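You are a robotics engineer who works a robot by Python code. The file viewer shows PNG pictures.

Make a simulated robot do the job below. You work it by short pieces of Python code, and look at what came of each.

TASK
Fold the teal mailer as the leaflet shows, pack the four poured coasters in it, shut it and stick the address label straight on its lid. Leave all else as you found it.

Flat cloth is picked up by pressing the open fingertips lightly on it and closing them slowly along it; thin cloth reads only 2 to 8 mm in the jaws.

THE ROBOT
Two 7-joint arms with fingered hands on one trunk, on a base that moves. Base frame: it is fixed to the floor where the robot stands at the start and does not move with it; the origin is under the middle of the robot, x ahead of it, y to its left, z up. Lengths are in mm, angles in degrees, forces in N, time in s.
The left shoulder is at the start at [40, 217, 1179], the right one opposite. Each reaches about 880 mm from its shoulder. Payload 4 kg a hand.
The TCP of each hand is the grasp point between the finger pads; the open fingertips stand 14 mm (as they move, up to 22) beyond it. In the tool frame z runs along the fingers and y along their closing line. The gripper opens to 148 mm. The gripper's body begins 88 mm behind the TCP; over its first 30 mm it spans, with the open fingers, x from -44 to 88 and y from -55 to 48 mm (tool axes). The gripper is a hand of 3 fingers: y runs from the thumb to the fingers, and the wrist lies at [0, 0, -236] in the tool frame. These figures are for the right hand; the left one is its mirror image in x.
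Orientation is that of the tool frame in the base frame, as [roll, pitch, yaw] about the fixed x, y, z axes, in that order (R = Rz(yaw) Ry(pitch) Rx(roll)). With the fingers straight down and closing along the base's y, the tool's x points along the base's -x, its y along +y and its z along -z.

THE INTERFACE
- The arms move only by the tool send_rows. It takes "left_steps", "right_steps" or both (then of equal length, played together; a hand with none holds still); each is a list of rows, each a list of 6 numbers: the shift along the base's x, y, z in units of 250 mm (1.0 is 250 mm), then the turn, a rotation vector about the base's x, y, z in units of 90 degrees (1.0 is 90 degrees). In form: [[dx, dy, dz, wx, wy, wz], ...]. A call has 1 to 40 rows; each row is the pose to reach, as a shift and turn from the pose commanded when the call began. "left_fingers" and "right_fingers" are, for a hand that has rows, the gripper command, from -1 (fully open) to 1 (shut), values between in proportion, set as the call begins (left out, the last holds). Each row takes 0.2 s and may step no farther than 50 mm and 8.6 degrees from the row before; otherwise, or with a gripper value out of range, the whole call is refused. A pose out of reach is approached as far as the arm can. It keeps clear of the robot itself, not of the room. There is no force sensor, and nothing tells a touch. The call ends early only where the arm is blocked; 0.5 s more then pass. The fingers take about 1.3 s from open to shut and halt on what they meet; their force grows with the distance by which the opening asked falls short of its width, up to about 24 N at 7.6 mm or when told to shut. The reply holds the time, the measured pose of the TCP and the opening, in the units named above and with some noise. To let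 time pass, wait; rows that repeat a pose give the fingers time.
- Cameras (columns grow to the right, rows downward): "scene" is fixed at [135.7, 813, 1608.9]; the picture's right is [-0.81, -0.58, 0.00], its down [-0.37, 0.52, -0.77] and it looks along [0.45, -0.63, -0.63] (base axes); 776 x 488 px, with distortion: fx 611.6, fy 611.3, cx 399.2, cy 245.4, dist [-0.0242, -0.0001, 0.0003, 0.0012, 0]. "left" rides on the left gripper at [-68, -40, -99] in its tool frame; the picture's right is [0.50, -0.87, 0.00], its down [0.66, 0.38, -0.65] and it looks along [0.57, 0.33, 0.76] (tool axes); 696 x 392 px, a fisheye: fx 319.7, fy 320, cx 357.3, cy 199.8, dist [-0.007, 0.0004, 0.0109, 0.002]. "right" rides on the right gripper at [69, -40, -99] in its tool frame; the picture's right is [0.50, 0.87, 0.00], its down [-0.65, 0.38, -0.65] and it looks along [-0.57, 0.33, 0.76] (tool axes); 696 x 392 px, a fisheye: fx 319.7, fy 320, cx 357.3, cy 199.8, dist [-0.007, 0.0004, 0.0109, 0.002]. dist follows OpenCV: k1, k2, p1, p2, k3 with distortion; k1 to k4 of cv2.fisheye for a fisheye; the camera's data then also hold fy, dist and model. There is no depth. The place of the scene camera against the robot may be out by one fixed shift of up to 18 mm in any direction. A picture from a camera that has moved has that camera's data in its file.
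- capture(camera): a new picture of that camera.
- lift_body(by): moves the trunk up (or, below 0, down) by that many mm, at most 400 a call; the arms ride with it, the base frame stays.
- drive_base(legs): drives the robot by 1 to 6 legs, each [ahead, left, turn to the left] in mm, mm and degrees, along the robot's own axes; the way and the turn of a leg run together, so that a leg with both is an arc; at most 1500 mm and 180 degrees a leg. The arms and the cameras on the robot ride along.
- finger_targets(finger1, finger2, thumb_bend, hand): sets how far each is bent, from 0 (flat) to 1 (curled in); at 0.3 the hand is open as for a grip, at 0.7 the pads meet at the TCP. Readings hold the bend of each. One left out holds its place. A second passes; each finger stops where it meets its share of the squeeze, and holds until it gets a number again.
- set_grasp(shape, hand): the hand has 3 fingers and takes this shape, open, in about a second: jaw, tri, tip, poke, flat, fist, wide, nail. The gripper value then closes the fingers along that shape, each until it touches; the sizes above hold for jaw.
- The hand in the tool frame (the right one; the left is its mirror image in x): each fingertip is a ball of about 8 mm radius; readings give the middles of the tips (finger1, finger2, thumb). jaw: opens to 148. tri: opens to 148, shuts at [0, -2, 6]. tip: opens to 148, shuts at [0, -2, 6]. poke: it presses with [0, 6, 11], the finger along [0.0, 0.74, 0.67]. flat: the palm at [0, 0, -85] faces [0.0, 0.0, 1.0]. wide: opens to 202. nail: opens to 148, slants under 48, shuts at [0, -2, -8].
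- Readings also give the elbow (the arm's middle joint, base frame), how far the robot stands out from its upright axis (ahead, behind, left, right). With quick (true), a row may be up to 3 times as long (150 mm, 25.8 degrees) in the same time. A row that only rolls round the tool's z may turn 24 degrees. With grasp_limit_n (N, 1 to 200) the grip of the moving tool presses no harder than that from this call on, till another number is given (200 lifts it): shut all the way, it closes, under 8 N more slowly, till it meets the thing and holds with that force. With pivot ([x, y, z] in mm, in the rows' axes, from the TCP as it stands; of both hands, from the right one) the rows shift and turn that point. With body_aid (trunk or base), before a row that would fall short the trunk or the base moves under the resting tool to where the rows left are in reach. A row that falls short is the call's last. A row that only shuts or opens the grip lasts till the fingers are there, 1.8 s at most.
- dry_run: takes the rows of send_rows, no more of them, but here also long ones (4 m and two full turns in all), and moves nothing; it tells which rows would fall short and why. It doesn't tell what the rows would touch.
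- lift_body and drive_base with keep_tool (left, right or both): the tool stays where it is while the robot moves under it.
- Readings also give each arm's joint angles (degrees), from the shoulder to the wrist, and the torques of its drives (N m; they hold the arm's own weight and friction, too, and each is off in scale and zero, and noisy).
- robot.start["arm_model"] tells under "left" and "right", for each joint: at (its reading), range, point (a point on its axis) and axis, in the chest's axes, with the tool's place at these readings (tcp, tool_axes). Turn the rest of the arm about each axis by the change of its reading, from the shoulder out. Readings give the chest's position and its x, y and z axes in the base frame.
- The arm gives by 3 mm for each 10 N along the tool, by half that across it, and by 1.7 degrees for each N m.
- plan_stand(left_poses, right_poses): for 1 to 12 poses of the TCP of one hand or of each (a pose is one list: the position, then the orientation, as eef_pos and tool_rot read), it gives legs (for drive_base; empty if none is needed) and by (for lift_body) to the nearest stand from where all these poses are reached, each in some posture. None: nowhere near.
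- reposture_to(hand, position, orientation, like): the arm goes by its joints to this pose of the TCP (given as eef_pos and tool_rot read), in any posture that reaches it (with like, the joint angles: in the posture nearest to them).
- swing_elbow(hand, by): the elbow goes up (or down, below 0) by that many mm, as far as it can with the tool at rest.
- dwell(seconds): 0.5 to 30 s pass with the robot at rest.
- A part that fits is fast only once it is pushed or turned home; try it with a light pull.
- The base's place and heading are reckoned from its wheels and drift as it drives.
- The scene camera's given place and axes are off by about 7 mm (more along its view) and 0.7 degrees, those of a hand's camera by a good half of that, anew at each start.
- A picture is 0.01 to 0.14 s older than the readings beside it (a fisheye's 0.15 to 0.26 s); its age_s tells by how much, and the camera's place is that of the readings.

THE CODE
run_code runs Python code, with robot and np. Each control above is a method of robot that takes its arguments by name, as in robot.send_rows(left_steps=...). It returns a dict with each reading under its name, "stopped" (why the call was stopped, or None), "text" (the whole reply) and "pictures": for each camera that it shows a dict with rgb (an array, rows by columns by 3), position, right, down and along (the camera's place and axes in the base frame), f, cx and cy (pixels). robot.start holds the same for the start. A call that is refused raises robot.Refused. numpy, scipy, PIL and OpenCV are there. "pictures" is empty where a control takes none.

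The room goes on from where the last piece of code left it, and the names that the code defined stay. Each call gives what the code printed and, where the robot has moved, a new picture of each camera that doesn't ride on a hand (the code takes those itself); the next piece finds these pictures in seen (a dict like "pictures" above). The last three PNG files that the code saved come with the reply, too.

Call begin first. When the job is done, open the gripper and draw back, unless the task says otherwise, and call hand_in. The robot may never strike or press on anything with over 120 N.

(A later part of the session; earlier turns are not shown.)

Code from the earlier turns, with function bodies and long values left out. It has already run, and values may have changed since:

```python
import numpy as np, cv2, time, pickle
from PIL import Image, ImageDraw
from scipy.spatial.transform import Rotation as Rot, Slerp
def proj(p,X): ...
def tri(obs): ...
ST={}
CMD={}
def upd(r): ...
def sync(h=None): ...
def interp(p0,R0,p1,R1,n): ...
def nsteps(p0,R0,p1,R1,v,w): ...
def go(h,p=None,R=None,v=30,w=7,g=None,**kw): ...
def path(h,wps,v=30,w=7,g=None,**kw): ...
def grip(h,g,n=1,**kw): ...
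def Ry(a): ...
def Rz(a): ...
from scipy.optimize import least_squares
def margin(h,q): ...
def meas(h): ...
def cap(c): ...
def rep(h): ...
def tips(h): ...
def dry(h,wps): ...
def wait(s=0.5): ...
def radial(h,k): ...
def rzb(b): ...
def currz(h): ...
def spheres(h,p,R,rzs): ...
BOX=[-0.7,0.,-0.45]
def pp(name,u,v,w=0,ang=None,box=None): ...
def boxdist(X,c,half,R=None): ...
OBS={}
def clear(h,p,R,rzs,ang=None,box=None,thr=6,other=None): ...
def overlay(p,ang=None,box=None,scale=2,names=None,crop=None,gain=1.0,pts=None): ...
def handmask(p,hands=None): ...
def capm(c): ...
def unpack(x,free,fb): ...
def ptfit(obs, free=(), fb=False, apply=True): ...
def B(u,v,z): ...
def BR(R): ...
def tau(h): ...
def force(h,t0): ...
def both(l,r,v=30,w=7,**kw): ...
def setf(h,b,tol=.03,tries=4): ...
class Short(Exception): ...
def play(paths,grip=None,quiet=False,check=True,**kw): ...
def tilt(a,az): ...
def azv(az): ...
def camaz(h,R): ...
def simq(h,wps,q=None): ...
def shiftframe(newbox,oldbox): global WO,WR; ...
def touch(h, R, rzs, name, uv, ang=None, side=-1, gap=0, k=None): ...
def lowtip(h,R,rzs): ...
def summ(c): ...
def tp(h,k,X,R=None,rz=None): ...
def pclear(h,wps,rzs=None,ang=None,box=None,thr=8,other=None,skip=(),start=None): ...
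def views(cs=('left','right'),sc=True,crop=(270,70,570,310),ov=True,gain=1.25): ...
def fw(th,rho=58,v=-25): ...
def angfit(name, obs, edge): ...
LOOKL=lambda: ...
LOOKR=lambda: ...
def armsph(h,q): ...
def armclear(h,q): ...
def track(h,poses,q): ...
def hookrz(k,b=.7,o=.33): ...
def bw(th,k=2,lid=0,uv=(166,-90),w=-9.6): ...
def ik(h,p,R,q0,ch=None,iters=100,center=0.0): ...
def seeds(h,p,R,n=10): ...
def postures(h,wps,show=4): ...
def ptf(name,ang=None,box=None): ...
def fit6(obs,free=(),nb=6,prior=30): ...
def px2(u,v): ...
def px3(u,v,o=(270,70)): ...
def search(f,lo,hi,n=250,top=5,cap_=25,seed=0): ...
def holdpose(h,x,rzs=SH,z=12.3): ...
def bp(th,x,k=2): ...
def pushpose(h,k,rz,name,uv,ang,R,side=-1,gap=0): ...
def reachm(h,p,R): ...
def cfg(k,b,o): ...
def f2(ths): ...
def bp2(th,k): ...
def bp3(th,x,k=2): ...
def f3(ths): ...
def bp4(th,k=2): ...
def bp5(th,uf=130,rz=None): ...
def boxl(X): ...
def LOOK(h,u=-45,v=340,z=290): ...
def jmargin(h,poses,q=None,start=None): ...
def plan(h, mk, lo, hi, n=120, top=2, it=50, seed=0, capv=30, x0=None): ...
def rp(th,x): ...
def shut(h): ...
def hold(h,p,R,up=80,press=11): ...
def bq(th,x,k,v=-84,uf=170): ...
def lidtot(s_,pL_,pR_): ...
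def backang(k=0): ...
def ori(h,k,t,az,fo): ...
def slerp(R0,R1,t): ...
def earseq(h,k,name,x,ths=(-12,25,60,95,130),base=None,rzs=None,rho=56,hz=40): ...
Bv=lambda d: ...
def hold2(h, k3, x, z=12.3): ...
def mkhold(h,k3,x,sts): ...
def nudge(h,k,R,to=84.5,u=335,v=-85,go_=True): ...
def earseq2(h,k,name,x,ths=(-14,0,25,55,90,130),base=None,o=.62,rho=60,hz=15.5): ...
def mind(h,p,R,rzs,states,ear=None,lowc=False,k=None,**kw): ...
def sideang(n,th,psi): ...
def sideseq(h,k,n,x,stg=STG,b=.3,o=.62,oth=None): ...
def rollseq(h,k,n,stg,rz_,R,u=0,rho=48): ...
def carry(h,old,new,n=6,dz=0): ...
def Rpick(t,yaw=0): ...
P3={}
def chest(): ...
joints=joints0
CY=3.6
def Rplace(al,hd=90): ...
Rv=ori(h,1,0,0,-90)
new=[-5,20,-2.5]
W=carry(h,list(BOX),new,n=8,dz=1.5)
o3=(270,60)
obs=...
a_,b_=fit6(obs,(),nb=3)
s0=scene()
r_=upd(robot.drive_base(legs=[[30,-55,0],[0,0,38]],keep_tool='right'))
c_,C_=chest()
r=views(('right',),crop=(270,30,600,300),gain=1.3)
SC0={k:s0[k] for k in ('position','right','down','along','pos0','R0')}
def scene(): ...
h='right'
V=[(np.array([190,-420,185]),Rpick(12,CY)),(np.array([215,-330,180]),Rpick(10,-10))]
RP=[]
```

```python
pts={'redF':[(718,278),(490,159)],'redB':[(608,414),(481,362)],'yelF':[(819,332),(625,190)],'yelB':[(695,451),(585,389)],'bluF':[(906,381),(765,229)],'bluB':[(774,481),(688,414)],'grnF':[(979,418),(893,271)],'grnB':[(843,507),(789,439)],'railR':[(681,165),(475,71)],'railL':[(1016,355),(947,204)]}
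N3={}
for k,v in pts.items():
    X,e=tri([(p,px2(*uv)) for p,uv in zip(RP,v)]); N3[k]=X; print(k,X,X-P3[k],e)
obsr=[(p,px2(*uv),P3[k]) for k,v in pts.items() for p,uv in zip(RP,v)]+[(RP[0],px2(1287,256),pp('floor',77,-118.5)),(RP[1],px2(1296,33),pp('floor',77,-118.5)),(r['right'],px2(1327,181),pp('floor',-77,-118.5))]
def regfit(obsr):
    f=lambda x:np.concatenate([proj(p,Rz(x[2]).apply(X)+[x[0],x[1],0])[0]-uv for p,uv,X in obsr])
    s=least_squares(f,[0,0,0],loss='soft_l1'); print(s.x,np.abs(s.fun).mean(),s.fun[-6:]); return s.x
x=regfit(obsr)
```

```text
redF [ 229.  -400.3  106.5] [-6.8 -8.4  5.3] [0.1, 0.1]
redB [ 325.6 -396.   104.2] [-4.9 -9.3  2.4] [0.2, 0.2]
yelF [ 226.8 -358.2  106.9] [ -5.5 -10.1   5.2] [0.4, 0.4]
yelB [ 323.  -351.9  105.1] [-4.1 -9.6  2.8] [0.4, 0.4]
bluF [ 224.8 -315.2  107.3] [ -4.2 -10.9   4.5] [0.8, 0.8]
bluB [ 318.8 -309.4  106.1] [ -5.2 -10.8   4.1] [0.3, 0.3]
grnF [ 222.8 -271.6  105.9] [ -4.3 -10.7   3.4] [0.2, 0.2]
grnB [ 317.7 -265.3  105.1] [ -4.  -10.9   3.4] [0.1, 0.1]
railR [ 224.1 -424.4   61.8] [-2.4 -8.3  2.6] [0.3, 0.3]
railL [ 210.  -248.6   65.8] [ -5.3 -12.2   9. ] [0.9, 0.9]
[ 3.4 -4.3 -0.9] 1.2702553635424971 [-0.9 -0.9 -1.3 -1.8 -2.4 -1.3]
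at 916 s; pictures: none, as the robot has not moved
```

```python
def reframe(x):
    b=list(BOX); shiftframe(list(x),[0,0,0]); BOX[:]=b
reframe(x)
M=lambda X: Rz(-x[2]).apply(np.array(X)-[x[0],x[1],0])
CT={c:(M((N3[c+'F']+N3[c+'B'])/2)+(P3[c+'F']+P3[c+'B'])/2)/2+Rz(CY).apply([0,0.7,0]) for c in ('red','yel','blu','grn')}
print(CT)
RACK=OBS.pop('rack')
left_in=['red','yel','blu','grn']
def rackclear(h,p,R,rzs,names):
    X,r_,nm=spheres(h,p,R,rzs); out={}
    for c in names:
        d=boxdist(X,CT[c]-[0,0,48],np.array([48,3.5,48]),Rz(CY))-r_; out[c]=(round(d.min(),1),nm[d.argmin()])
    d=boxdist(X,[222,-326,30],np.array([4,92,30]),Rz(CY))-r_; out['rail']=round(d.min(),1)
    return out
def pickpose(c,t=6,depth=15,off=5):
    R=Rpick(t,CY); return CT[c]+[0,0,-depth]+Rz(CY).apply([0,off,0])-R.apply([0,0,6]),R
for g in (.55,.62):
    rr=45-37*g
    p,R=pickpose('red'); print(g,rr,rackclear(h,p,R,[(rr,6)]*3,left_in),reachm(h,p,R),dry(h,[(p+[0,0,80],R),(p,R)]))
# placing
def coaster_in_hand(t,depth=15):
    # corners in the tool frame (mid-plane y=-6.5); d = its down axis, b = its back axis
    d=np.array([np.sin(np.radians(t)),0,np.cos(np.radians(t))]); b=np.array([-np.cos(np.radians(t)),0,np.sin(np.radians(t))]); o=np.array([0,-6.,6])
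    return np.array([o+d*a+b*c for a,c in ((-depth,-48),(-depth,48),(96-depth,48),(96-depth,-48))])
def Rlay(al,hd,t):
    # coaster's down axis has heading hd and dips by al; face up
    d=tilt(90-al,hd); n=azv(hd)*np.sin(np.radians(al))+np.array([0,0,1])*np.cos(np.radians(al))
    y=-n; x=np.cross(y,d); return BR(Rot.from_matrix(np.array([x,y,d]).T))*Ry(-t)
for al,hd,u in ((45,78,-4),(45,74,0),(42,76,-4),(48,76,-4)):
    R=Rlay(al,hd,6); C=R.apply(coaster_in_hand(6)); 
    for zt in (None,34,26):
        p=B(u-16,-5,0); p[2]=(3+3.5-C[:,2].min()) if zt is None else zt
        print(al,hd,u,round(p[2]),summ(clear(h,p,R,[(15,6)]*3,thr=15)),summ(clear(h,p,R,[(38,6)]*3,thr=5)))
    print(boxl(p+C)[:,:2].ravel(), R.apply([0,0,1]))
```

```text
{'red': array([ 281.4, -388.8,  103.4]), 'yel': array([ 278.2, -345.2,  104. ]), 'blu': array([ 274.7, -302. ,  104.5]), 'grn': array([ 272.6, -258.1,  103.8])}
0.55 24.65 {'red': (np.float64(6.2), 'f0_tip'), 'yel': (np.float64(5.1), 'f0_1'), 'blu': (np.float64(47.4), 'f0_1'), 'grn': (np.float64(90.7), 'f0_1'), 'rail': np.float64(31.3)} 622.9965815173654 every row is in reach
0.62 22.06 {'red': (np.float64(4.3), 'f0_tip'), 'yel': (np.float64(6.7), 'f0_1'), 'blu': (np.float64(49.1), 'f0_1'), 'grn': (np.float64(92.3), 'f0_1'), 'rail': np.float64(33.3)} 622.9965815173654 every row is in reach
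45 78 -4 64 {'front': (5.5, 'f1_1'), 'lid': (10.5, 'cam')} {'front': (-6.6, 'f1_1')}
45 78 -4 34 {'floor': (12.2, 'f0_tip'), 'front': (4.3, 'f1_0'), 'lid': (7.4, 'cam'), 'feR': (5.0, 'palm'), 'sideR': (5.9, 'palm'), 'stripR': (-0.9, 'palm'), 'inR': (-0.9, 'palm')} {'floor': (2.7, 'f0_tip'), 'front': (-8.9, 'f1_1'), 'stripR': (-0.9, 'palm'), 'inR': (-0.9, 'palm')}
45 78 -4 26 {'floor': (4.2, 'f0_tip'), 'front': (4.2, 'f1_0'), 'lid': (6.5, 'cam'), 'feR': (2.1, 'palm'), 'beR': (14.4, 'palm'), 'sideR': (-1.8, 'palm'), 'stripR': (-2.5, 'palm'), 'inR': (-2.0, 'palm'), 'table': (7.5, 'f0_tip')} {'floor': (-5.3, 'f0_tip'), 'front': (-9.0, 'f1_1'), 'feR': (2.1, 'palm'), 'sideR': (-1.8, 'palm'), 'stripR': (-2.5, 'palm'), 'inR': (-2.0, 'palm'), 'table': (-2.0, 'f0_tip')}
[ 25.9 -16.9 -68.    3.  -53.9  69.4  40.   49.5] [ 0.1  0.7 -0.7]
45 74 0 64 {'front': (6.9, 'f1_1'), 'lid': (10.5, 'cam')} {'front': (-6.0, 'f1_1')}
45 74 0 34 {'floor': (12.2, 'f0_tip'), 'front': (5.4, 'f1_0'), 'lid': (7.4, 'cam'), 'feR': (5.7, 'palm'), 'sideR': (6.1, 'palm'), 'stripR': (-0.1, 'palm'), 'inR': (-0.1, 'palm')} {'floor': (2.7, 'f0_tip'), 'front': (-7.9, 'f1_1'), 'stripR': (-0.1, 'palm'), 'inR': (-0.1, 'palm')}
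45 74 0 26 {'floor': (4.2, 'f0_tip'), 'front': (5.2, 'f1_0'), 'lid': (6.6, 'cam'), 'feR': (2.0, 'palm'), 'sideR': (-1.5, 'palm'), 'stripR': (-2.5, 'palm'), 'inR': (-2.2, 'palm'), 'table': (7.5, 'f0_tip')} {'floor': (-5.3, 'f0_tip'), 'front': (-8.0, 'f1_1'), 'feR': (2.0, 'palm'), 'sideR': (-1.5, 'palm'), 'stripR': (-2.5, 'palm'), 'inR': (-2.2, 'palm'), 'table': (-2.0, 'f0_tip')}
[ 28.9 -20.1 -63.3   6.3 -44.6  71.6  47.7  45.1] [ 0.1  0.7 -0.7]
42 76 -4 60 {'front': (3.4, 'f1_1'), 'lid': (13.1, 'cam'), 'stripR': (13.5, 'palm'), 'inR': (13.5, 'palm')} {'front': (-10.2, 'f1_1')}
42 76 -4 34 {'floor': (12.2, 'f0_tip'), 'front': (2.5, 'f1_0'), 'lid': (10.4, 'cam'), 'feR': (1.6, 'palm'), 'sideR': (-0.1, 'palm'), 'stripR': (-3.3, 'palm'), 'inR': (-3.3, 'palm')} {'floor': (2.3, 'f0_tip'), 'front': (-10.4, 'f1_1'), 'feR': (1.6, 'palm'), 'sideR': (-0.1, 'palm'), 'stripR': (-3.3, 'palm'), 'inR': (-3.3, 'palm')}
42 76 -4 26 {'floor': (4.2, 'f0_tip'), 'front': (2.4, 'f1_0'), 'lid': (9.5, 'cam'), 'feR': (-3.9, 'palm'), 'beR': (13.7, 'palm'), 'sideR': (-8.1, 'palm'), 'stripR': (-8.2, 'palm'), 'inR': (-5.9, 'palm'), 'table': (7.5, 'f0_tip')} {'floor': (-5.7, 'f0_tip'), 'front': (-10.2, 'f1_1'), 'feR': (-3.9, 'palm'), 'sideR': (-8.1, 'palm'), 'stripR': (-8.2, 'palm'), 'inR': (-5.9, 'palm'), 'table': (-2.4, 'f0_tip')}
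[ 25.3 -19.1 -67.8   4.1 -50.6  73.4  42.6  50.1] [ 0.1  0.7 -0.7]
48 76 -4 67 {'front': (7.1, 'f1_1'), 'lid': (11.7, 'cam')} {'front': (-5.6, 'f1_1')}
48 76 -4 34 {'floor': (12.2, 'f0_tip'), 'front': (3.2, 'f1_0'), 'lid': (8.3, 'cam'), 'feR': (9.8, 'palm'), 'sideR': (9.9, 'palm'), 'stripR': (3.6, 'palm'), 'inR': (3.6, 'palm')} {'floor': (3.0, 'f0_tip'), 'front': (-10.2, 'f1_1'), 'stripR': (3.6, 'palm'), 'inR': (3.6, 'palm')}
48 76 -4 26 {'floor': (4.2, 'f0_tip'), 'front': (3.0, 'f1_0'), 'lid': (7.4, 'cam'), 'feR': (6.4, 'palm'), 'sideR': (4.7, 'palm'), 'stripR': (1.3, 'palm'), 'inR': (1.3, 'palm'), 'table': (7.5, 'f0_tip')} {'floor': (-5.0, 'f0_tip'), 'front': (-10.3, 'f1_1'), 'sideR': (4.7, 'palm'), 'stripR': (1.3, 'palm'), 'inR': (1.3, 'palm'), 'table': (-1.7, 'f0_tip')}
[ 25.6 -18.  -67.6   5.2 -52.   67.6  41.1  44.3] [ 0.1  0.7 -0.7]
at 916 s; pictures: scene
```

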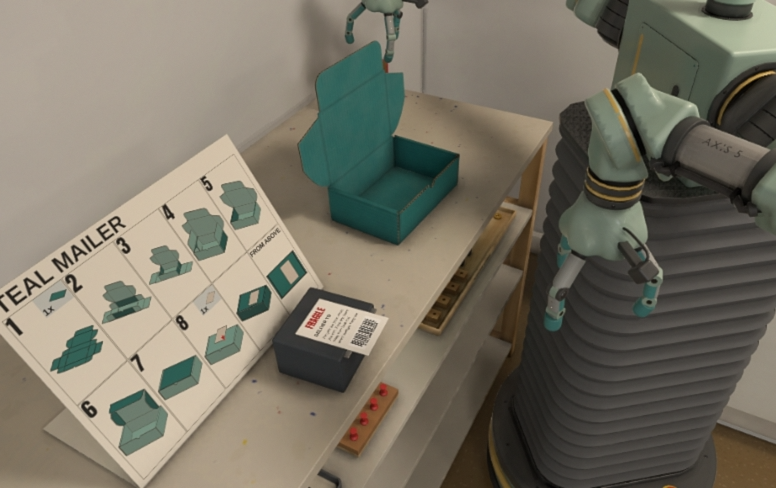

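```python
ROLL=Rz(-120)   # finger index 0 takes the thumb's place
print(ROLL.apply(radial('right',0)))
def carrypath(c,t,al,hd,pin,ROLL,sg=1):
    p,R=pickpose(c,t); RL=Rlay(al,hd,t)
    mid=Rz(90*sg)*Rpick(0)
    W=[(p+[0,0,70],R),(p,R),(p+[-4,0,75],R),(np.array([170,-360,190]),R),(np.array([100,-320,185]),mid),(B(10,-240,175),Rlay(70,hd,t)),(B(pin[0],-90,160),RL),(B(pin[0],pin[1],100),RL),(B(*pin),RL)]
    return [(p,R*ROLL) for p,R in W]
for sg in (1,-1):
  for c in ('red','grn'):
    W=carrypath(c,6,47,90,(0,5,28),ROLL,sg); qq=joints(h); prev=CMD[h]; print(sg,c)
    for w in W:
        Q,E=track('right',interp(*prev,*w,nsteps(*prev,*w,40,10)),qq); qq=Q[-1]; prev=w; print('  ',qq.round(0),round(E,1),round(min(margin('right',x) for x in Q)))
        if E>5: break
p,R=W[-1]; print(summ(clear(h,p,R,[(15,6)]*3,thr=20)),summ(clear(h,p,R,[(40,6)]*3,thr=12)))
```

```text
[ 0. -1.  0.]
1 red
   [ 109.   66. -116.   40. -111.  102.  -55.] 0.1 31
   [  98.   67. -112.   41. -104.   91.  -50.] 0.0 33
   [ 111.   67. -116.   43. -112.  102.  -55.] 0.0 31
   [ 129.   85. -118.   86. -131.  118.  -36.] 0.2 28
   [ 133.   87. -121.  100. -130.  126. -114.] 0.0 26
   [  64.   97.  -57.  123.  -98.   93. -171.] 50 1
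1 grn
   [ 108.   60. -115.   54. -111.  100.  -35.] 0.0 32
   [  99.   61. -112.   55. -107.   90.  -30.] 0.0 34
   [ 109.   61. -115.   56. -112.  100.  -34.] 0.0 32
   [ 130.   85. -120.   86. -130.  117.  -36.] 0.1 27
   [ 134.   87. -123.  100. -130.  126. -114.] 0.0 24
   [  65.   97.  -58.  123.  -98.   93. -171.] 50 1
-1 red
   [ 109.   66. -116.   40. -111.  102.  -55.] 0.1 31
   [  98.   67. -112.   41. -104.   91.  -50.] 0.0 33
   [ 111.   67. -116.   43. -112.  102.  -55.] 0.0 31
   [ 129.   85. -118.   86. -131.  118.  -36.] 0.2 28
   [ 126.   87. -114.  100. -131.  127.   65.] 0.0 29
   [ 169.  105. -146.  120. -120.  126.  171.] 20.4 1
-1 grn
   [ 108.   60. -115.   54. -111.  100.  -35.] 0.0 32
   [  99.   61. -112.   55. -107.   90.  -30.] 0.0 34
   [ 109.   61. -115.   56. -112.  100.  -34.] 0.0 32
   [ 130.   85. -120.   86. -130.  117.  -36.] 0.1 27
   [ 127.   87. -116.  100. -131.  126.   66.] 0.0 28
   [ 169.  105. -146.  120. -120.  126.  171.] 20.3 1
{'floor': (6.2, 'f1_tip'), 'beR': (14.8, 'palm'), 'sideR': (9.7, 'palm'), 'stripR': (5.6, 'palm'), 'inR': (5.6, 'palm'), 'dustR': (13.8, 'wrist'), 'table': (9.5, 'f1_tip')} {'floor': (-3.7, 'f1_tip'), 'back': (11.8, 'f1_1'), 'sideR': (9.7, 'palm'), 'stripR': (5.6, 'palm'), 'inR': (5.6, 'palm'), 'table': (-0.4, 'f1_tip')}
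at 916 s; pictures: none, as the robot has not moved
```

```python
ROLL=Rz(-60); print(ROLL.apply(radial('right',1)))
def pickpose(c,t=4,depth=15,off=-5):
    R=Rpick(t,CY); return CT[c]+[0,0,-depth]+Rz(CY).apply([0,off,0])-R.apply([0,0,6]),R
def coaster_in_hand(t,depth=15):
    d=np.array([np.sin(np.radians(t)),0,np.cos(np.radians(t))]); b=np.array([-np.cos(np.radians(t)),0,np.sin(np.radians(t))]); o=np.array([0,6.,6])
    return np.array([o+d*a+b*c for a,c in ((-depth,-48),(-depth,48),(96-depth,48),(96-depth,-48))])
TT={'grn':4,'blu':4,'yel':5,'red':6}
for c in ('grn','red'):
    W=carrypath(c,TT[c],50,88,(0,-8,48),ROLL,1); qq=joints(h); prev=CMD[h]; print(c,reachm(h,*W[0]),reachm(h,*W[1]))
    for w in W:
        Q,E=track('right',interp(*prev,*w,nsteps(*prev,*w,40,10)),qq); qq=Q[-1]; prev=w; print('  ',qq.round(0),round(E,1),round(min(margin('right',x) for x in Q)))
        if E>5: break
    print(pclear(h,W[3:],[(15,6)]*3,thr=25,start=W[2]))
W=carrypath('grn',4,50,88,(0,-8,48),ROLL,1)
for rr in (22,24.5): print(rackclear(h,*W[1],[(rr,6)]*3,left_in))
p,R=W[-1]; print(summ(clear(h,p,R,[(15,6)]*3,thr=25)),summ(clear(h,p,R,[(38,6)]*3,thr=20)))
C=boxl(p+(R*ROLL.inv()).apply(coaster_in_hand(4))); print(C)
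```

```text
[0. 1. 0.]
grn 610.1465056425585 608.094003529309
   [ 106.   59. -111.   49. -113.  104.   20.] 0.0 36
   [  96.   60. -108.   50. -110.   94.   25.] 0.0 38
   [ 107.   60. -111.   51. -114.  105.   21.] 0.0 36
   [ 125.   84. -115.   83. -130.  119.   22.] 0.0 32
   [ 130.   87. -118.  100. -131.  126.  -54.] 0.0 29
   [ 133.   98. -118.  126. -109.  105. -110.] 0.0 18
   [ 128.   83. -132.  129.  -95.   51.  -82.] 0.0 15
   [ 113.   65. -134.  123. -107.   30.  -56.] 0.1 12
   [ 103.   63. -133.  120. -117.   24.  -48.] 0.0 13
{'stripR': (12.8, 'f1_0'), 'inR': (12.8, 'f1_0'), 'sideR': (19.0, 'f1_0'), 'floor': (22.5, 'f1_tip'), 'beR': (24.3, 'f1_0')}
red 627.7505339986103 625.8783783474821
   [ 107.   67. -112.   38. -114.  103.    2.] 0.1 35
   [  96.   68. -108.   39. -107.   92.    7.] 0.0 37
   [ 108.   68. -112.   41. -115.  104.    3.] 0.0 35
   [ 124.   85. -113.   86. -132.  118.   23.] 0.3 32
   [ 128.   87. -116.  100. -131.  126.  -54.] 0.0 31
   [ 130.   97. -116.  124. -107.  105. -111.] 0.0 20
   [ 124.   83. -129.  127.  -91.   52.  -86.] 0.0 17
   [ 111.   65. -131.  121.  -99.   30.  -65.] 0.1 15
   [ 103.   63. -132.  119. -106.   23.  -58.] 0.0 15
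{'stripR': (12.7, 'f1_0'), 'inR': (12.7, 'f1_0'), 'sideR': (18.9, 'f1_0'), 'dustR': (22.1, 'wrist'), 'floor': (22.5, 'f1_tip'), 'beR': (23.7, 'f1_0')}
{'red': (np.float64(83.1), 'cam'), 'yel': (np.float64(49.7), 'f0_1'), 'blu': (np.float64(7.3), 'f0_1'), 'grn': (np.float64(4.3), 'f0_tip'), 'rail': np.float64(33.9)}
{'red': (np.float64(83.1), 'cam'), 'yel': (np.float64(48.6), 'f0_1'), 'blu': (np.float64(6.2), 'f0_1'), 'grn': (np.float64(5.6), 'f0_tip'), 'rail': np.float64(32.4)}
{'floor': (22.5, 'f1_tip'), 'beR': (24.3, 'f1_0'), 'sideR': (19.0, 'f1_0'), 'stripR': (12.8, 'f1_0'), 'inR': (12.8, 'f1_0')} {'floor': (7.8, 'f1_tip'), 'lid': (17.8, 'f0_1'), 'feR': (19.5, 'f1_0'), 'beR': (18.3, 'f1_0'), 'sideR': (16.6, 'f1_0'), 'stripR': (9.7, 'f1_0'), 'inR': (9.7, 'f1_0'), 'table': (11.1, 'f1_tip')}
[[ 47.2 -20.   51. ]
 [-48.8 -16.7  51. ]
 [-46.6  45.  -22.5]
 [ 49.3  41.6 -22.5]]
at 916 s; pictures: none, as the robot has not moved
```

```python
def cpts(c): return np.array([CT[c]+Rz(CY).apply([a,b,0]) for a in (-48,-24,0,24,48) for b in (-3.5,3.5)])
c='grn'; p,R=pickpose(c,TT[c]); R=R*ROLL
go(h,p+[0,0,70],R,g=.58); go(h,p+[0,0,36],R,v=15); wait(.6); print(currz(h))
r1=capm(h); overlay(r1,names=[],pts=np.vstack([cpts(k) for k in left_in]),gain=1.3).save('a.png')
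```

```text
right pos [ 273.2 -261.5  165.6] err [0.7 1.6 0.9] aerr [ 0.  -0.2  0.2] gap 30.4 q [ 107.   60. -112.   51. -113.  104.   21.] t 918.6
right pos [ 271.9 -260.6  130.1] err [-0.6  2.6 -0.6] aerr [-0.  -0.  -0.1] gap 30.4 q [ 102.   61. -110.   52. -111.   99.   24.] t 919.9
[(23.729799999999997, 5.7), (22.7236, 6.5), (24.2, 5.4)]
at 920 s; pictures: scene, a.png
```

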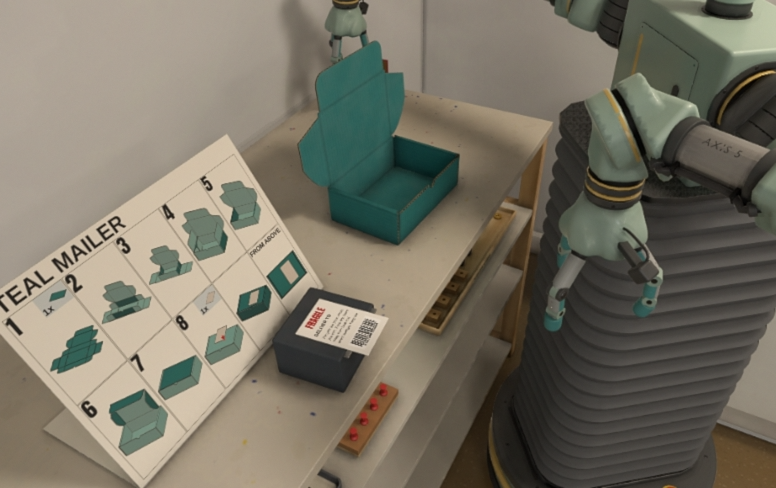

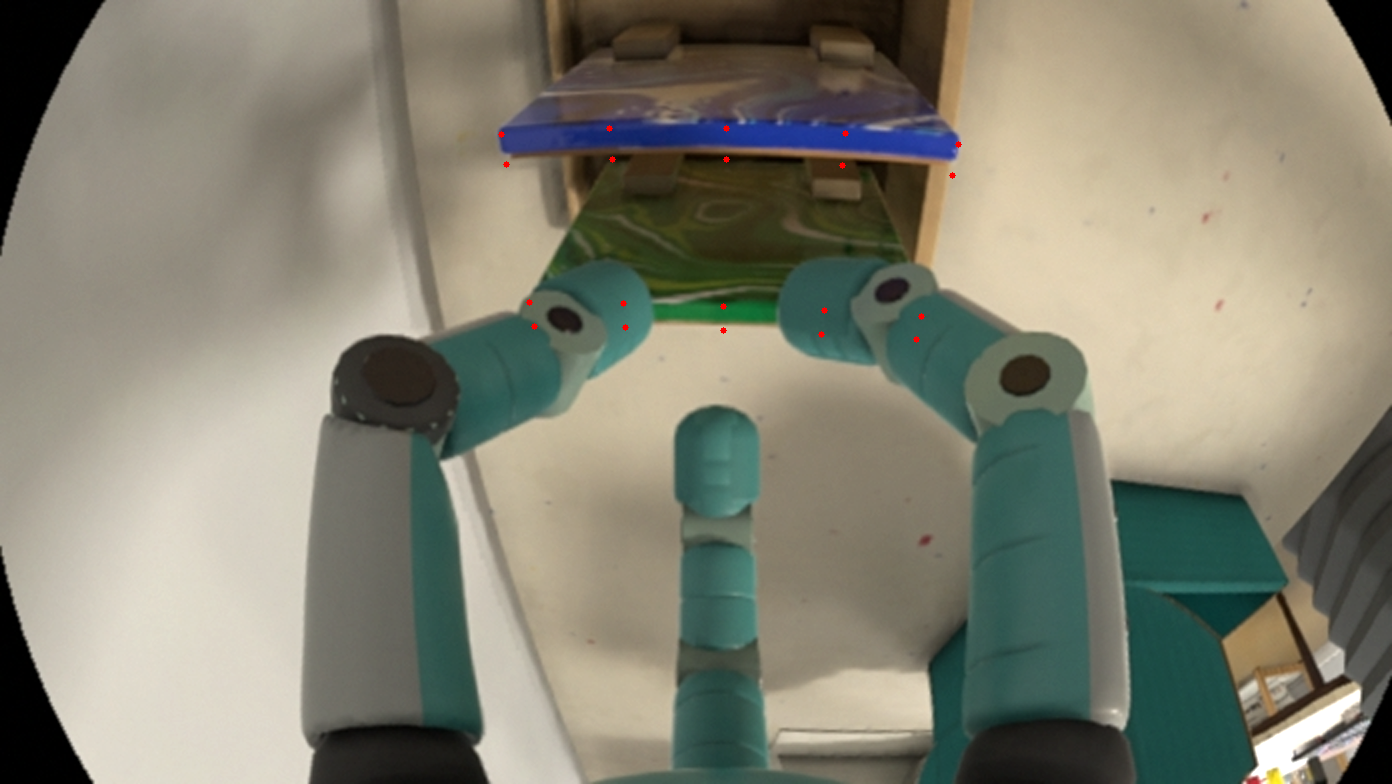

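```python
for k in CT: CT[k]=CT[k]+[0,-1.6,0]
ERR=np.array([0,2.,0])
p,R=pickpose(c,TT[c]); R=R*ROLL; p=p-ERR
go(h,p+[0,0,30],R,v=10,quiet=True); go(h,p,R,v=6); wait(.6); print(currz(h))
r1=capm(h); overlay(r1,names=[],pts=np.vstack([cpts(k) for k in left_in]),gain=1.3).save('a.png')
```

```text
right pos [ 271.5 -265.5   95.5] err [-1.   1.3  0.8] aerr [-0.  -0.  -0.1] gap 30.4 q [  97.   61. -108.   52. -110.   94.   26.] t 923.4
[(23.729799999999997, 5.7), (22.7236, 6.5), (24.2, 5.4)]
at 924 s; pictures: scene, a.png
```

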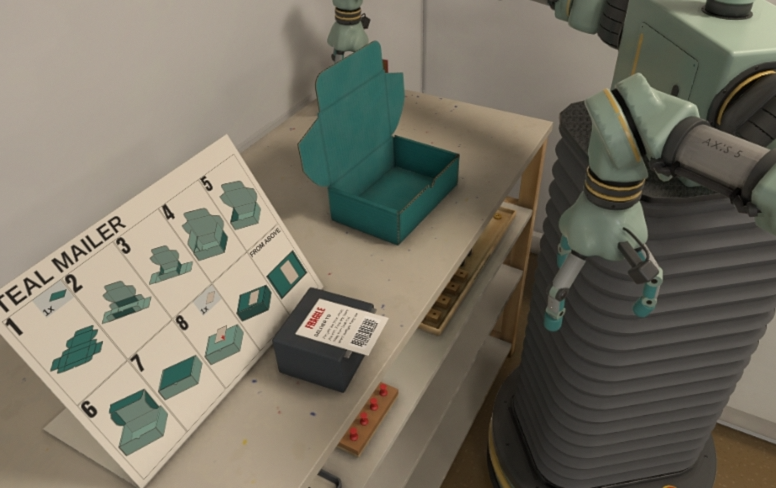

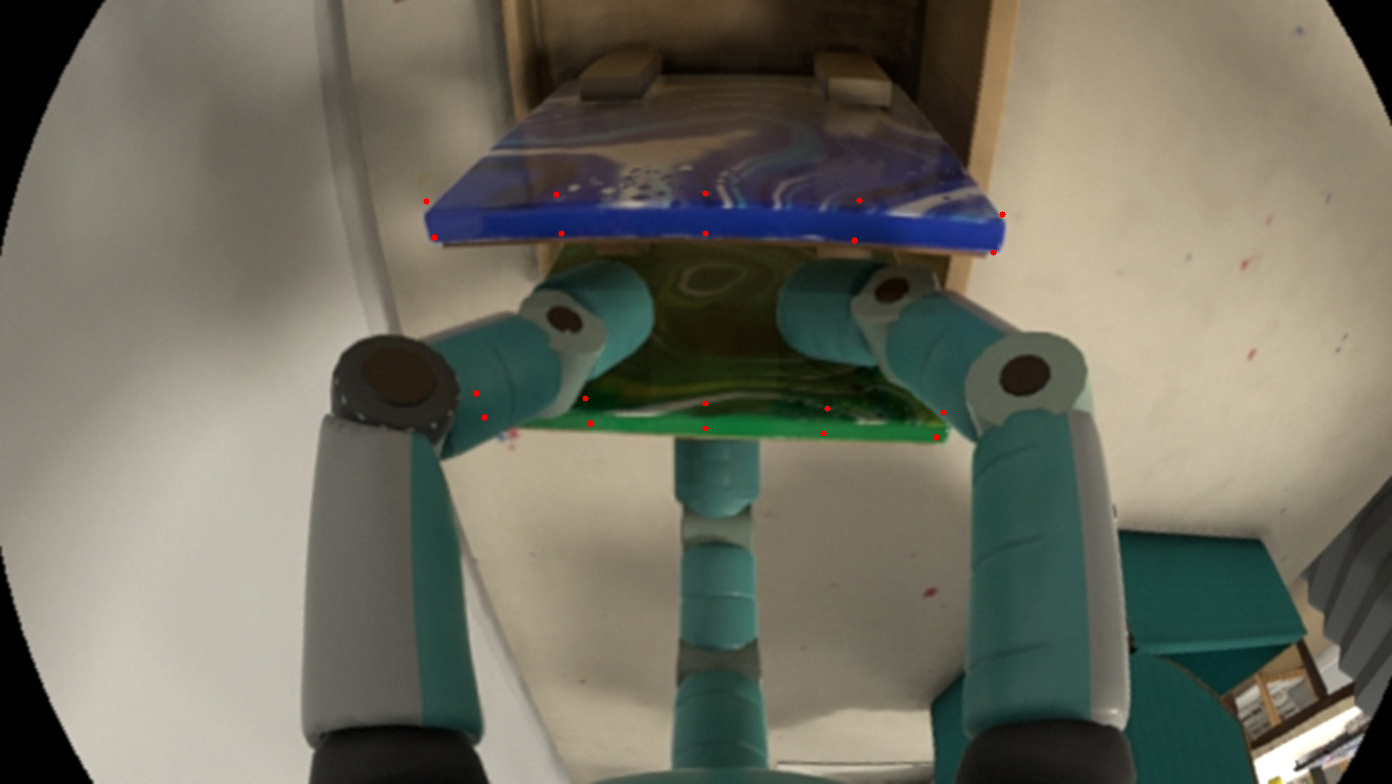

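```python
grip(h,1,n=6,grasp_limit_n=16); print(ST['right_fingertips'])
go(h,p+[0,0,10],R,v=5,quiet=True); go(h,p+[-2,0,78],R,v=10); wait(.5); print(ST['right_fingertips'])
r1=capm(h); pm,Rm=meas(h)
overlay(r1,names=[],pts=pm+(Rm*ROLL.inv()).apply(coaster_in_hand(TT[c])),gain=1.3).save('a.png')
overlay(scene(),names=[],scale=4,crop=(290,0,440,130)).save('c.png')
```

```text
right pos [ 272.7 -264.9   94. ] err [ 0.3  1.9 -0.7] aerr [-0.  -0.  -0.1] gap 10.2 q [  97.   61. -108.   52. -110.   94.   26.] t 926.1
[[6.1, -0.3, 4.6], [-12.8, 5.7, 5.8], [0.1, -10.2, 4.3]]
right pos [ 270.9 -266.5  173.2] err [0.5 0.3 0.5] aerr [ 0.  -0.2  0.1] gap 10.1 q [ 108.   60. -111.   52. -114.  105.   20.] t 928.8
[[4.4, 0.7, 3.5], [-12.8, 5.7, 5.8], [-0.6, -10.2, 2.7]]
at 929 s; pictures: scene, a.png, c.png
```

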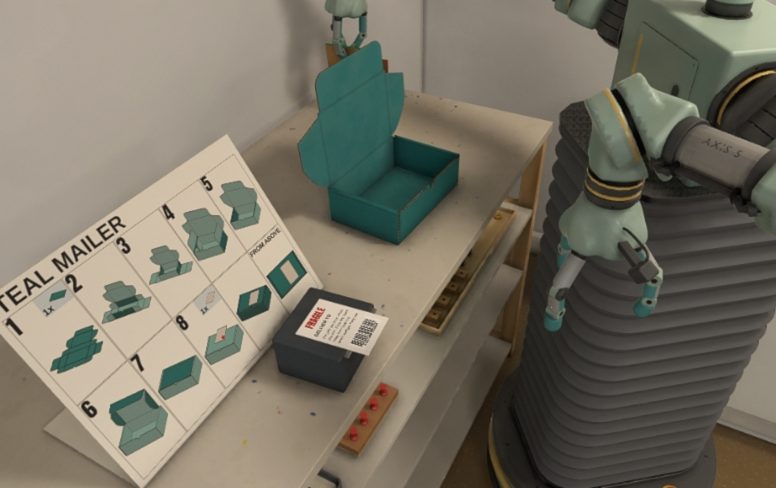

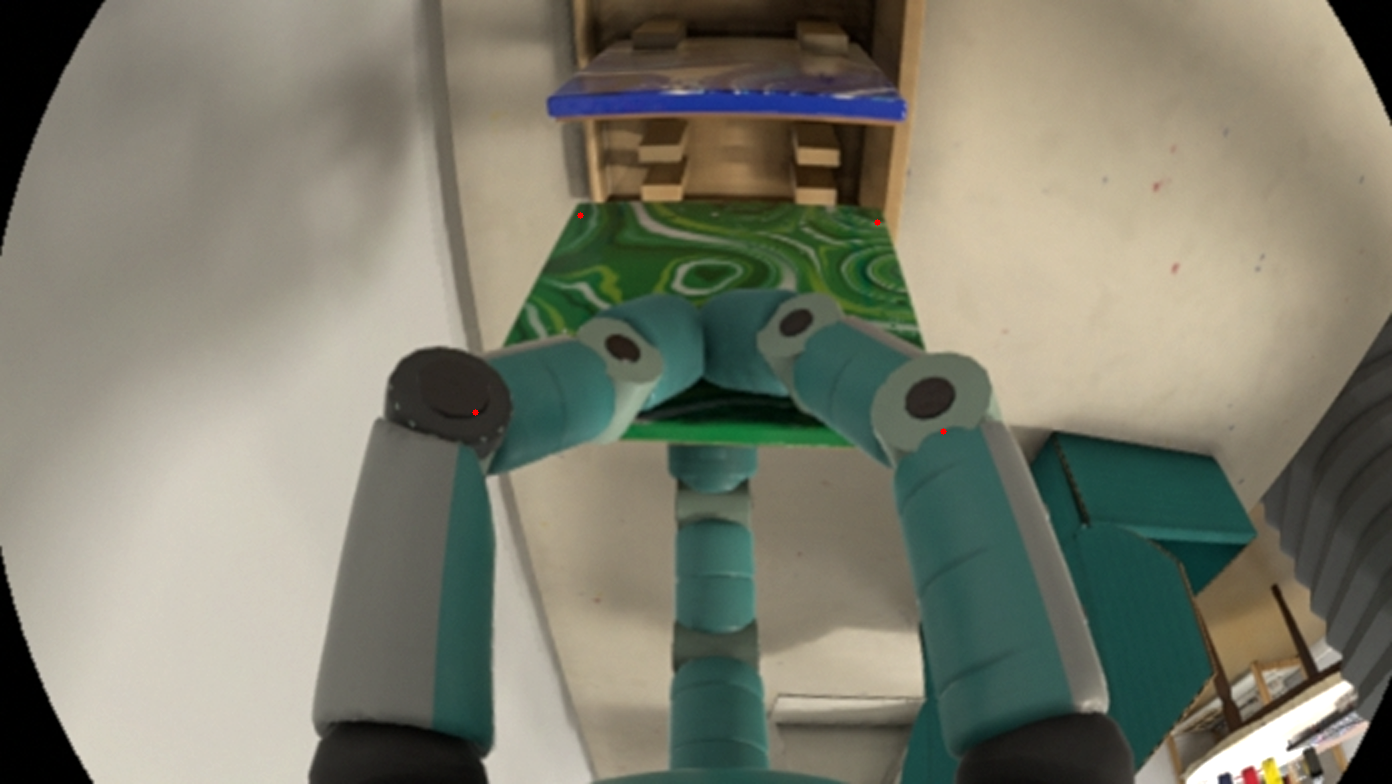

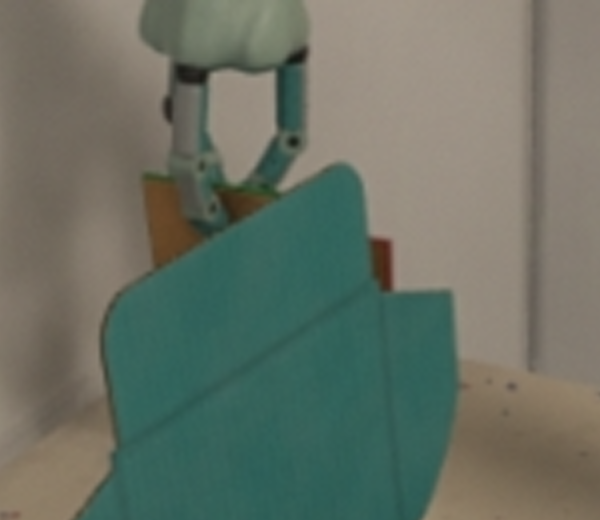

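```python
left_in.remove(c)
def tobox(c,al=50,hd=88,u=0,v=12):
    t=TT[c]; p,R=CMD[h]; RL=Rlay(al,hd,t)*ROLL
    return [(np.array([p[0]-8,p[1],200]),R),(np.array([165,p[1],200]),R),(np.array([120,-300,190]),Rz(90)*Rpick(0)*ROLL),(B(15,-235,180),Rlay(70,hd,t)*ROLL),(B(u,-90,165),RL),(B(u,v,115),RL)]
W=tobox(c); print(pclear(h,W,thr=25),simq(h,W)); t=dry(h,W); print(t)
if 'every row' in t:
    path(h,W,v=25,w=7); wait(.6); print(ST['right_fingertips'])
    r1=capm(h); pm,Rm=meas(h)
    overlay(r1,pts=pm+(Rm*ROLL.inv()).apply(coaster_in_hand(TT[c])),gain=1.4).save('a.png')
    overlay(scene(),names=[],scale=4,crop=(290,60,520,260),pts=pm+(Rm*ROLL.inv()).apply(coaster_in_hand(TT[c]))).save('c.png')
```

```text
{} end [ 114.   61. -133.  122. -105.   30.  -54.    0.] min [-125.   30. -109.] max [129. -95. 121.  37.   0.]
every row is in reach
right pos [ -5.4  27.6 114.2] err [ 0.9  0.5 -0.8] aerr [ 0.  0. -0.] gap 10.0 q [ 106.   64. -121.  123. -108.   37.  -58.] t 940.0
[[4.4, 0.7, 3.5], [-12.8, 5.7, 5.8], [-0.6, -10.2, 2.7]]
at 941 s; pictures: scene, a.png, c.png
```

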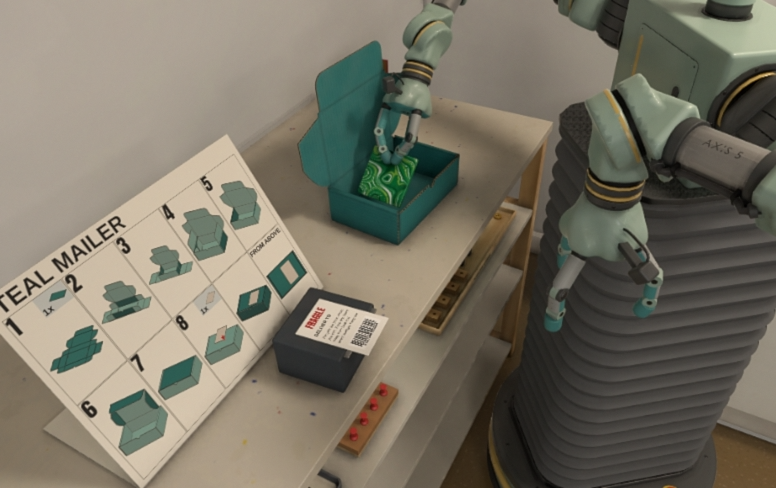

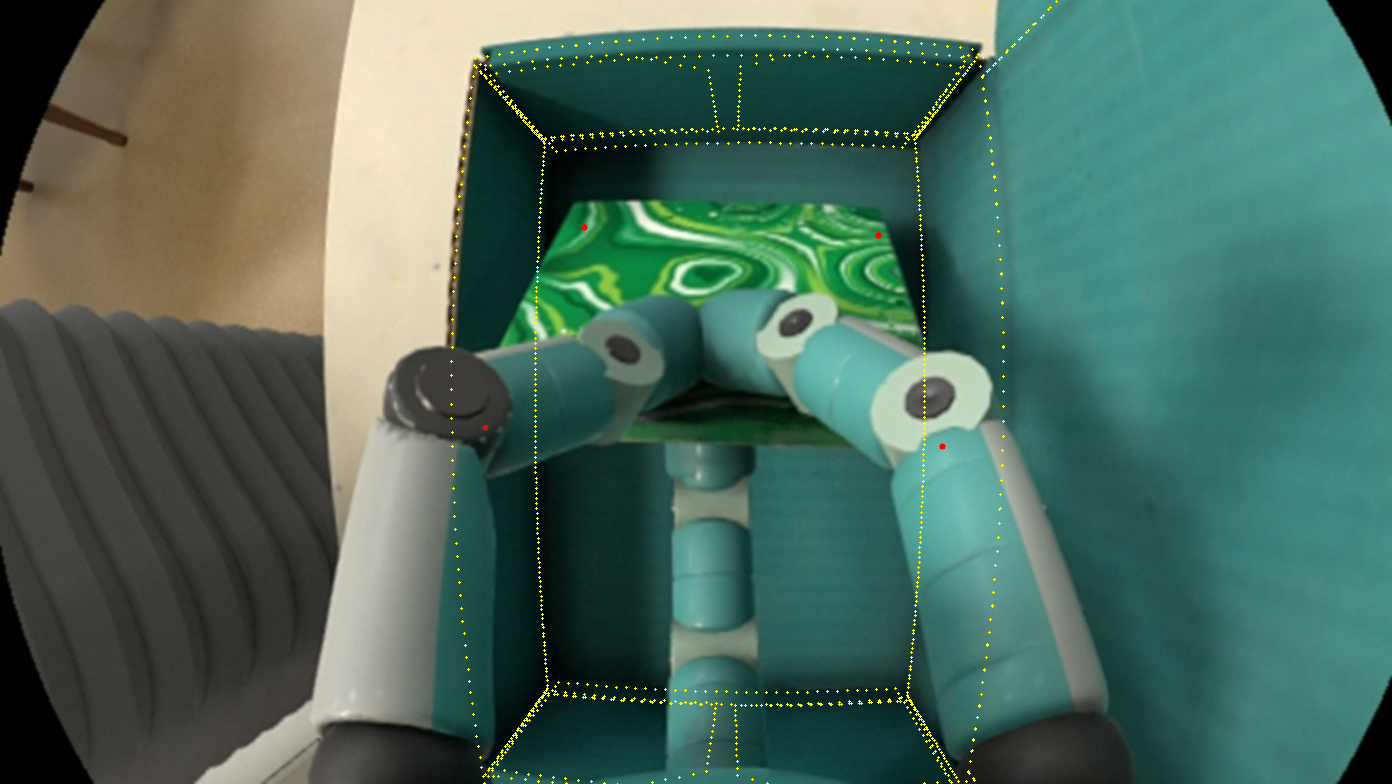

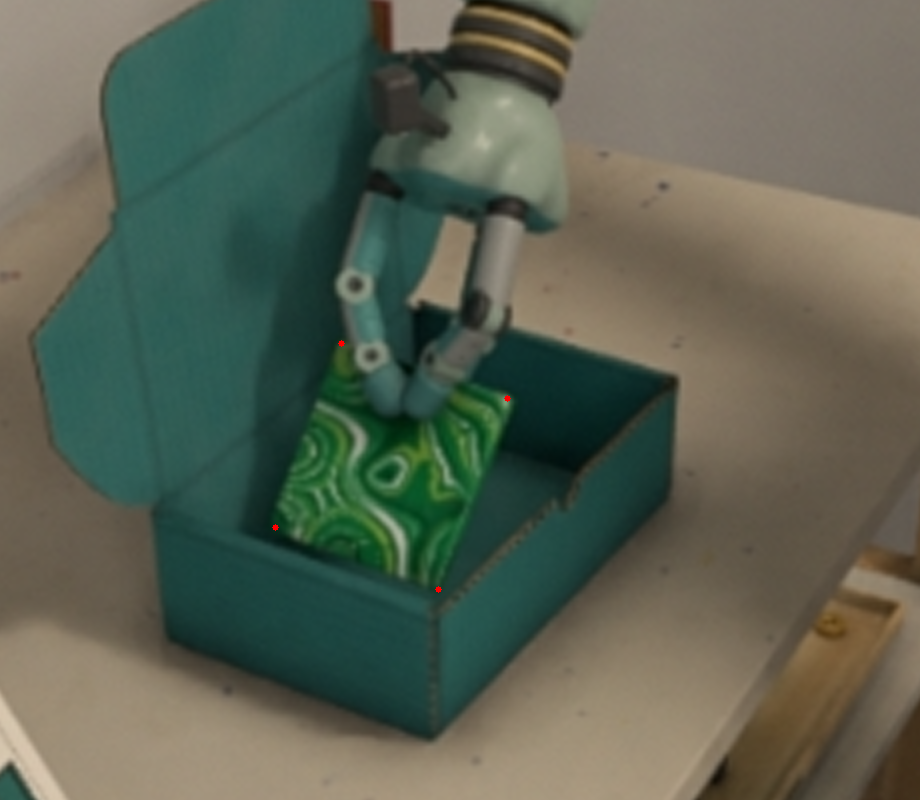

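```python
RL=CMD[h][1]
def laydown(zb=0,v0=12,u=0,zl=50):
    L=np.hypot(51,70.5); zs=[76+zb,69+zb,62+zb,56+zb,zl+zb]
    return [(B(u,v0+51-np.sqrt(L*L-(z-zb-5.5)**2),z),RL) for z in zs]
W=laydown(); print([boxl(w[0]) for w in W])
go(h,W[0][0]+[0,0,6],RL,v=15,quiet=True); path(h,W,v=4); wait(.5); print(ST['right_fingertips'],boxl(tips(h)).ravel())
ims=[np.array(overlay(capm(h),names=[],gain=1.4,scale=1))]
grip(h,.3,n=4,quiet=True); wait(.6); print(boxl(tips(h)).ravel())
ims.append(np.array(overlay(capm(h),names=[],gain=1.4,scale=1)))
Image.fromarray(np.hstack(ims)).save('a.png')
overlay(scene(),names=[],scale=4,crop=(290,60,520,260)).save('c.png')
```

```text
[array([-0., 12., 76.]), array([-0. ,  3.5, 69. ]), array([ 0. , -3.2, 62. ]), array([-0. , -7.9, 56. ]), array([  0. , -11.8,  50. ])]
right pos [-7.3  4.6 51.2] err [0.6 1.2 1.2] aerr [ 0.6 -0.1  0.1] gap 10.0 q [  96.   67. -122.  121. -115.   30.  -55.] t 944.6
[[5.2, -1.5, 4.0], [-14.0, 6.8, 6.5], [-0.6, -10.2, 2.7]] [  1.8  -4.1  51.3  -1.2 -18.3  36.   -8.6  -5.6  52.4]
[ 30.6   6.4  54.8  -0.1 -32.6  24.1 -28.4   5.3  57.6]
at 948 s; pictures: scene, a.png, c.png
```

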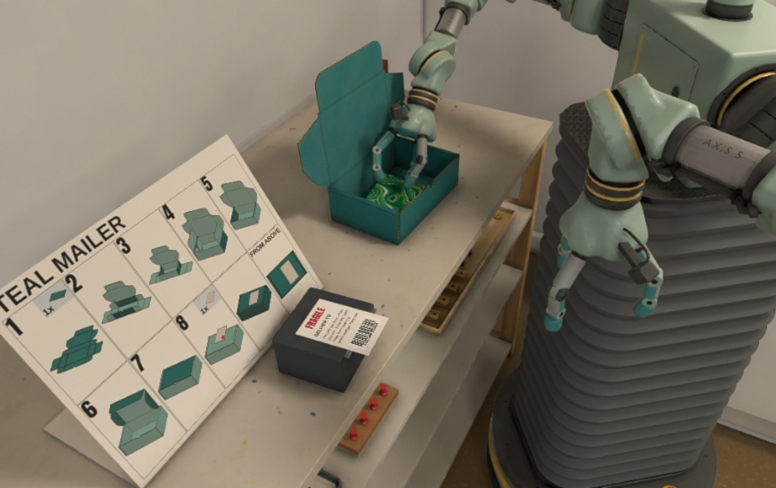

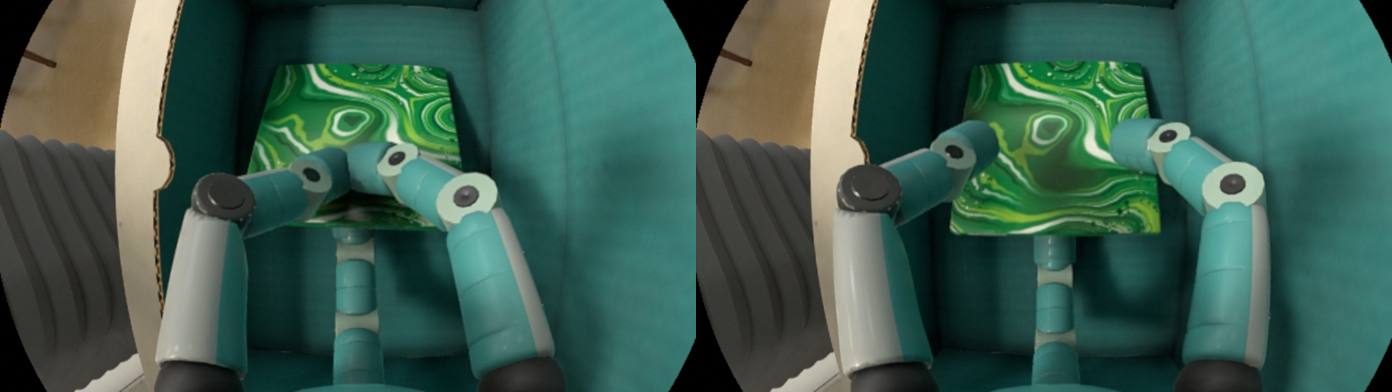

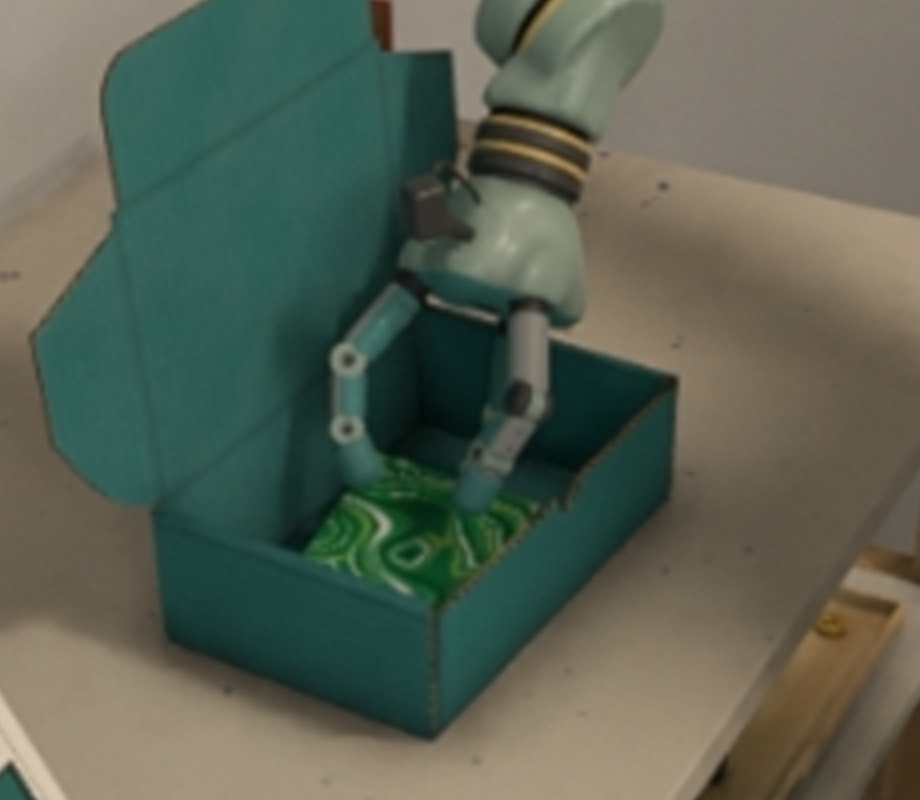

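```python
def slipout(c,zb=0,dv=0):
    t=TT[c]; x0=boxl(tips(h))[1]
    return [tp(h,1,B(x0[0],x0[1]+v,z+zb),Rlay(al,88,t)*ROLL) for v,z,al in ((-4,18,56),(-14,17,64),(-22,19,71))]
W=slipout(c); print(pclear(h,W,thr=15),simq(h,W))
up=(W[-1][0]+[0,10,100],W[-1][1]); print(pclear(h,[up],thr=15,start=W[-1]))
path(h,W,v=4,w=3); wait(.5)
overlay(capm(h),names=[],gain=1.4).save('a.png')
```

```text
{'floor': (5.4, 'f1_tip'), 'stripR': (8.6, 'f1_0'), 'inR': (8.2, 'f1_0'), 'table': (8.7, 'f1_tip'), 'beR': (13.6, 'f1_1'), 'feR': (14.2, 'f1_1')} end [ 104.   55. -127.  116. -108.   51.  -61.    0.] min [-113.   36.  -61.] max [ 119. -108.   51.  -57.    0.]
{'stripR': (9.4, 'f1_0'), 'inR': (9.4, 'f1_0')}
right pos [-7.6 -9.3 35.7] err [-0.1  0.7  0.7] aerr [ 0.2 -0.1  0.1] gap 53.0 q [ 104.   56. -126.  117. -109.   53.  -61.] t 950.0
at 951 s; pictures: scene, a.png
```

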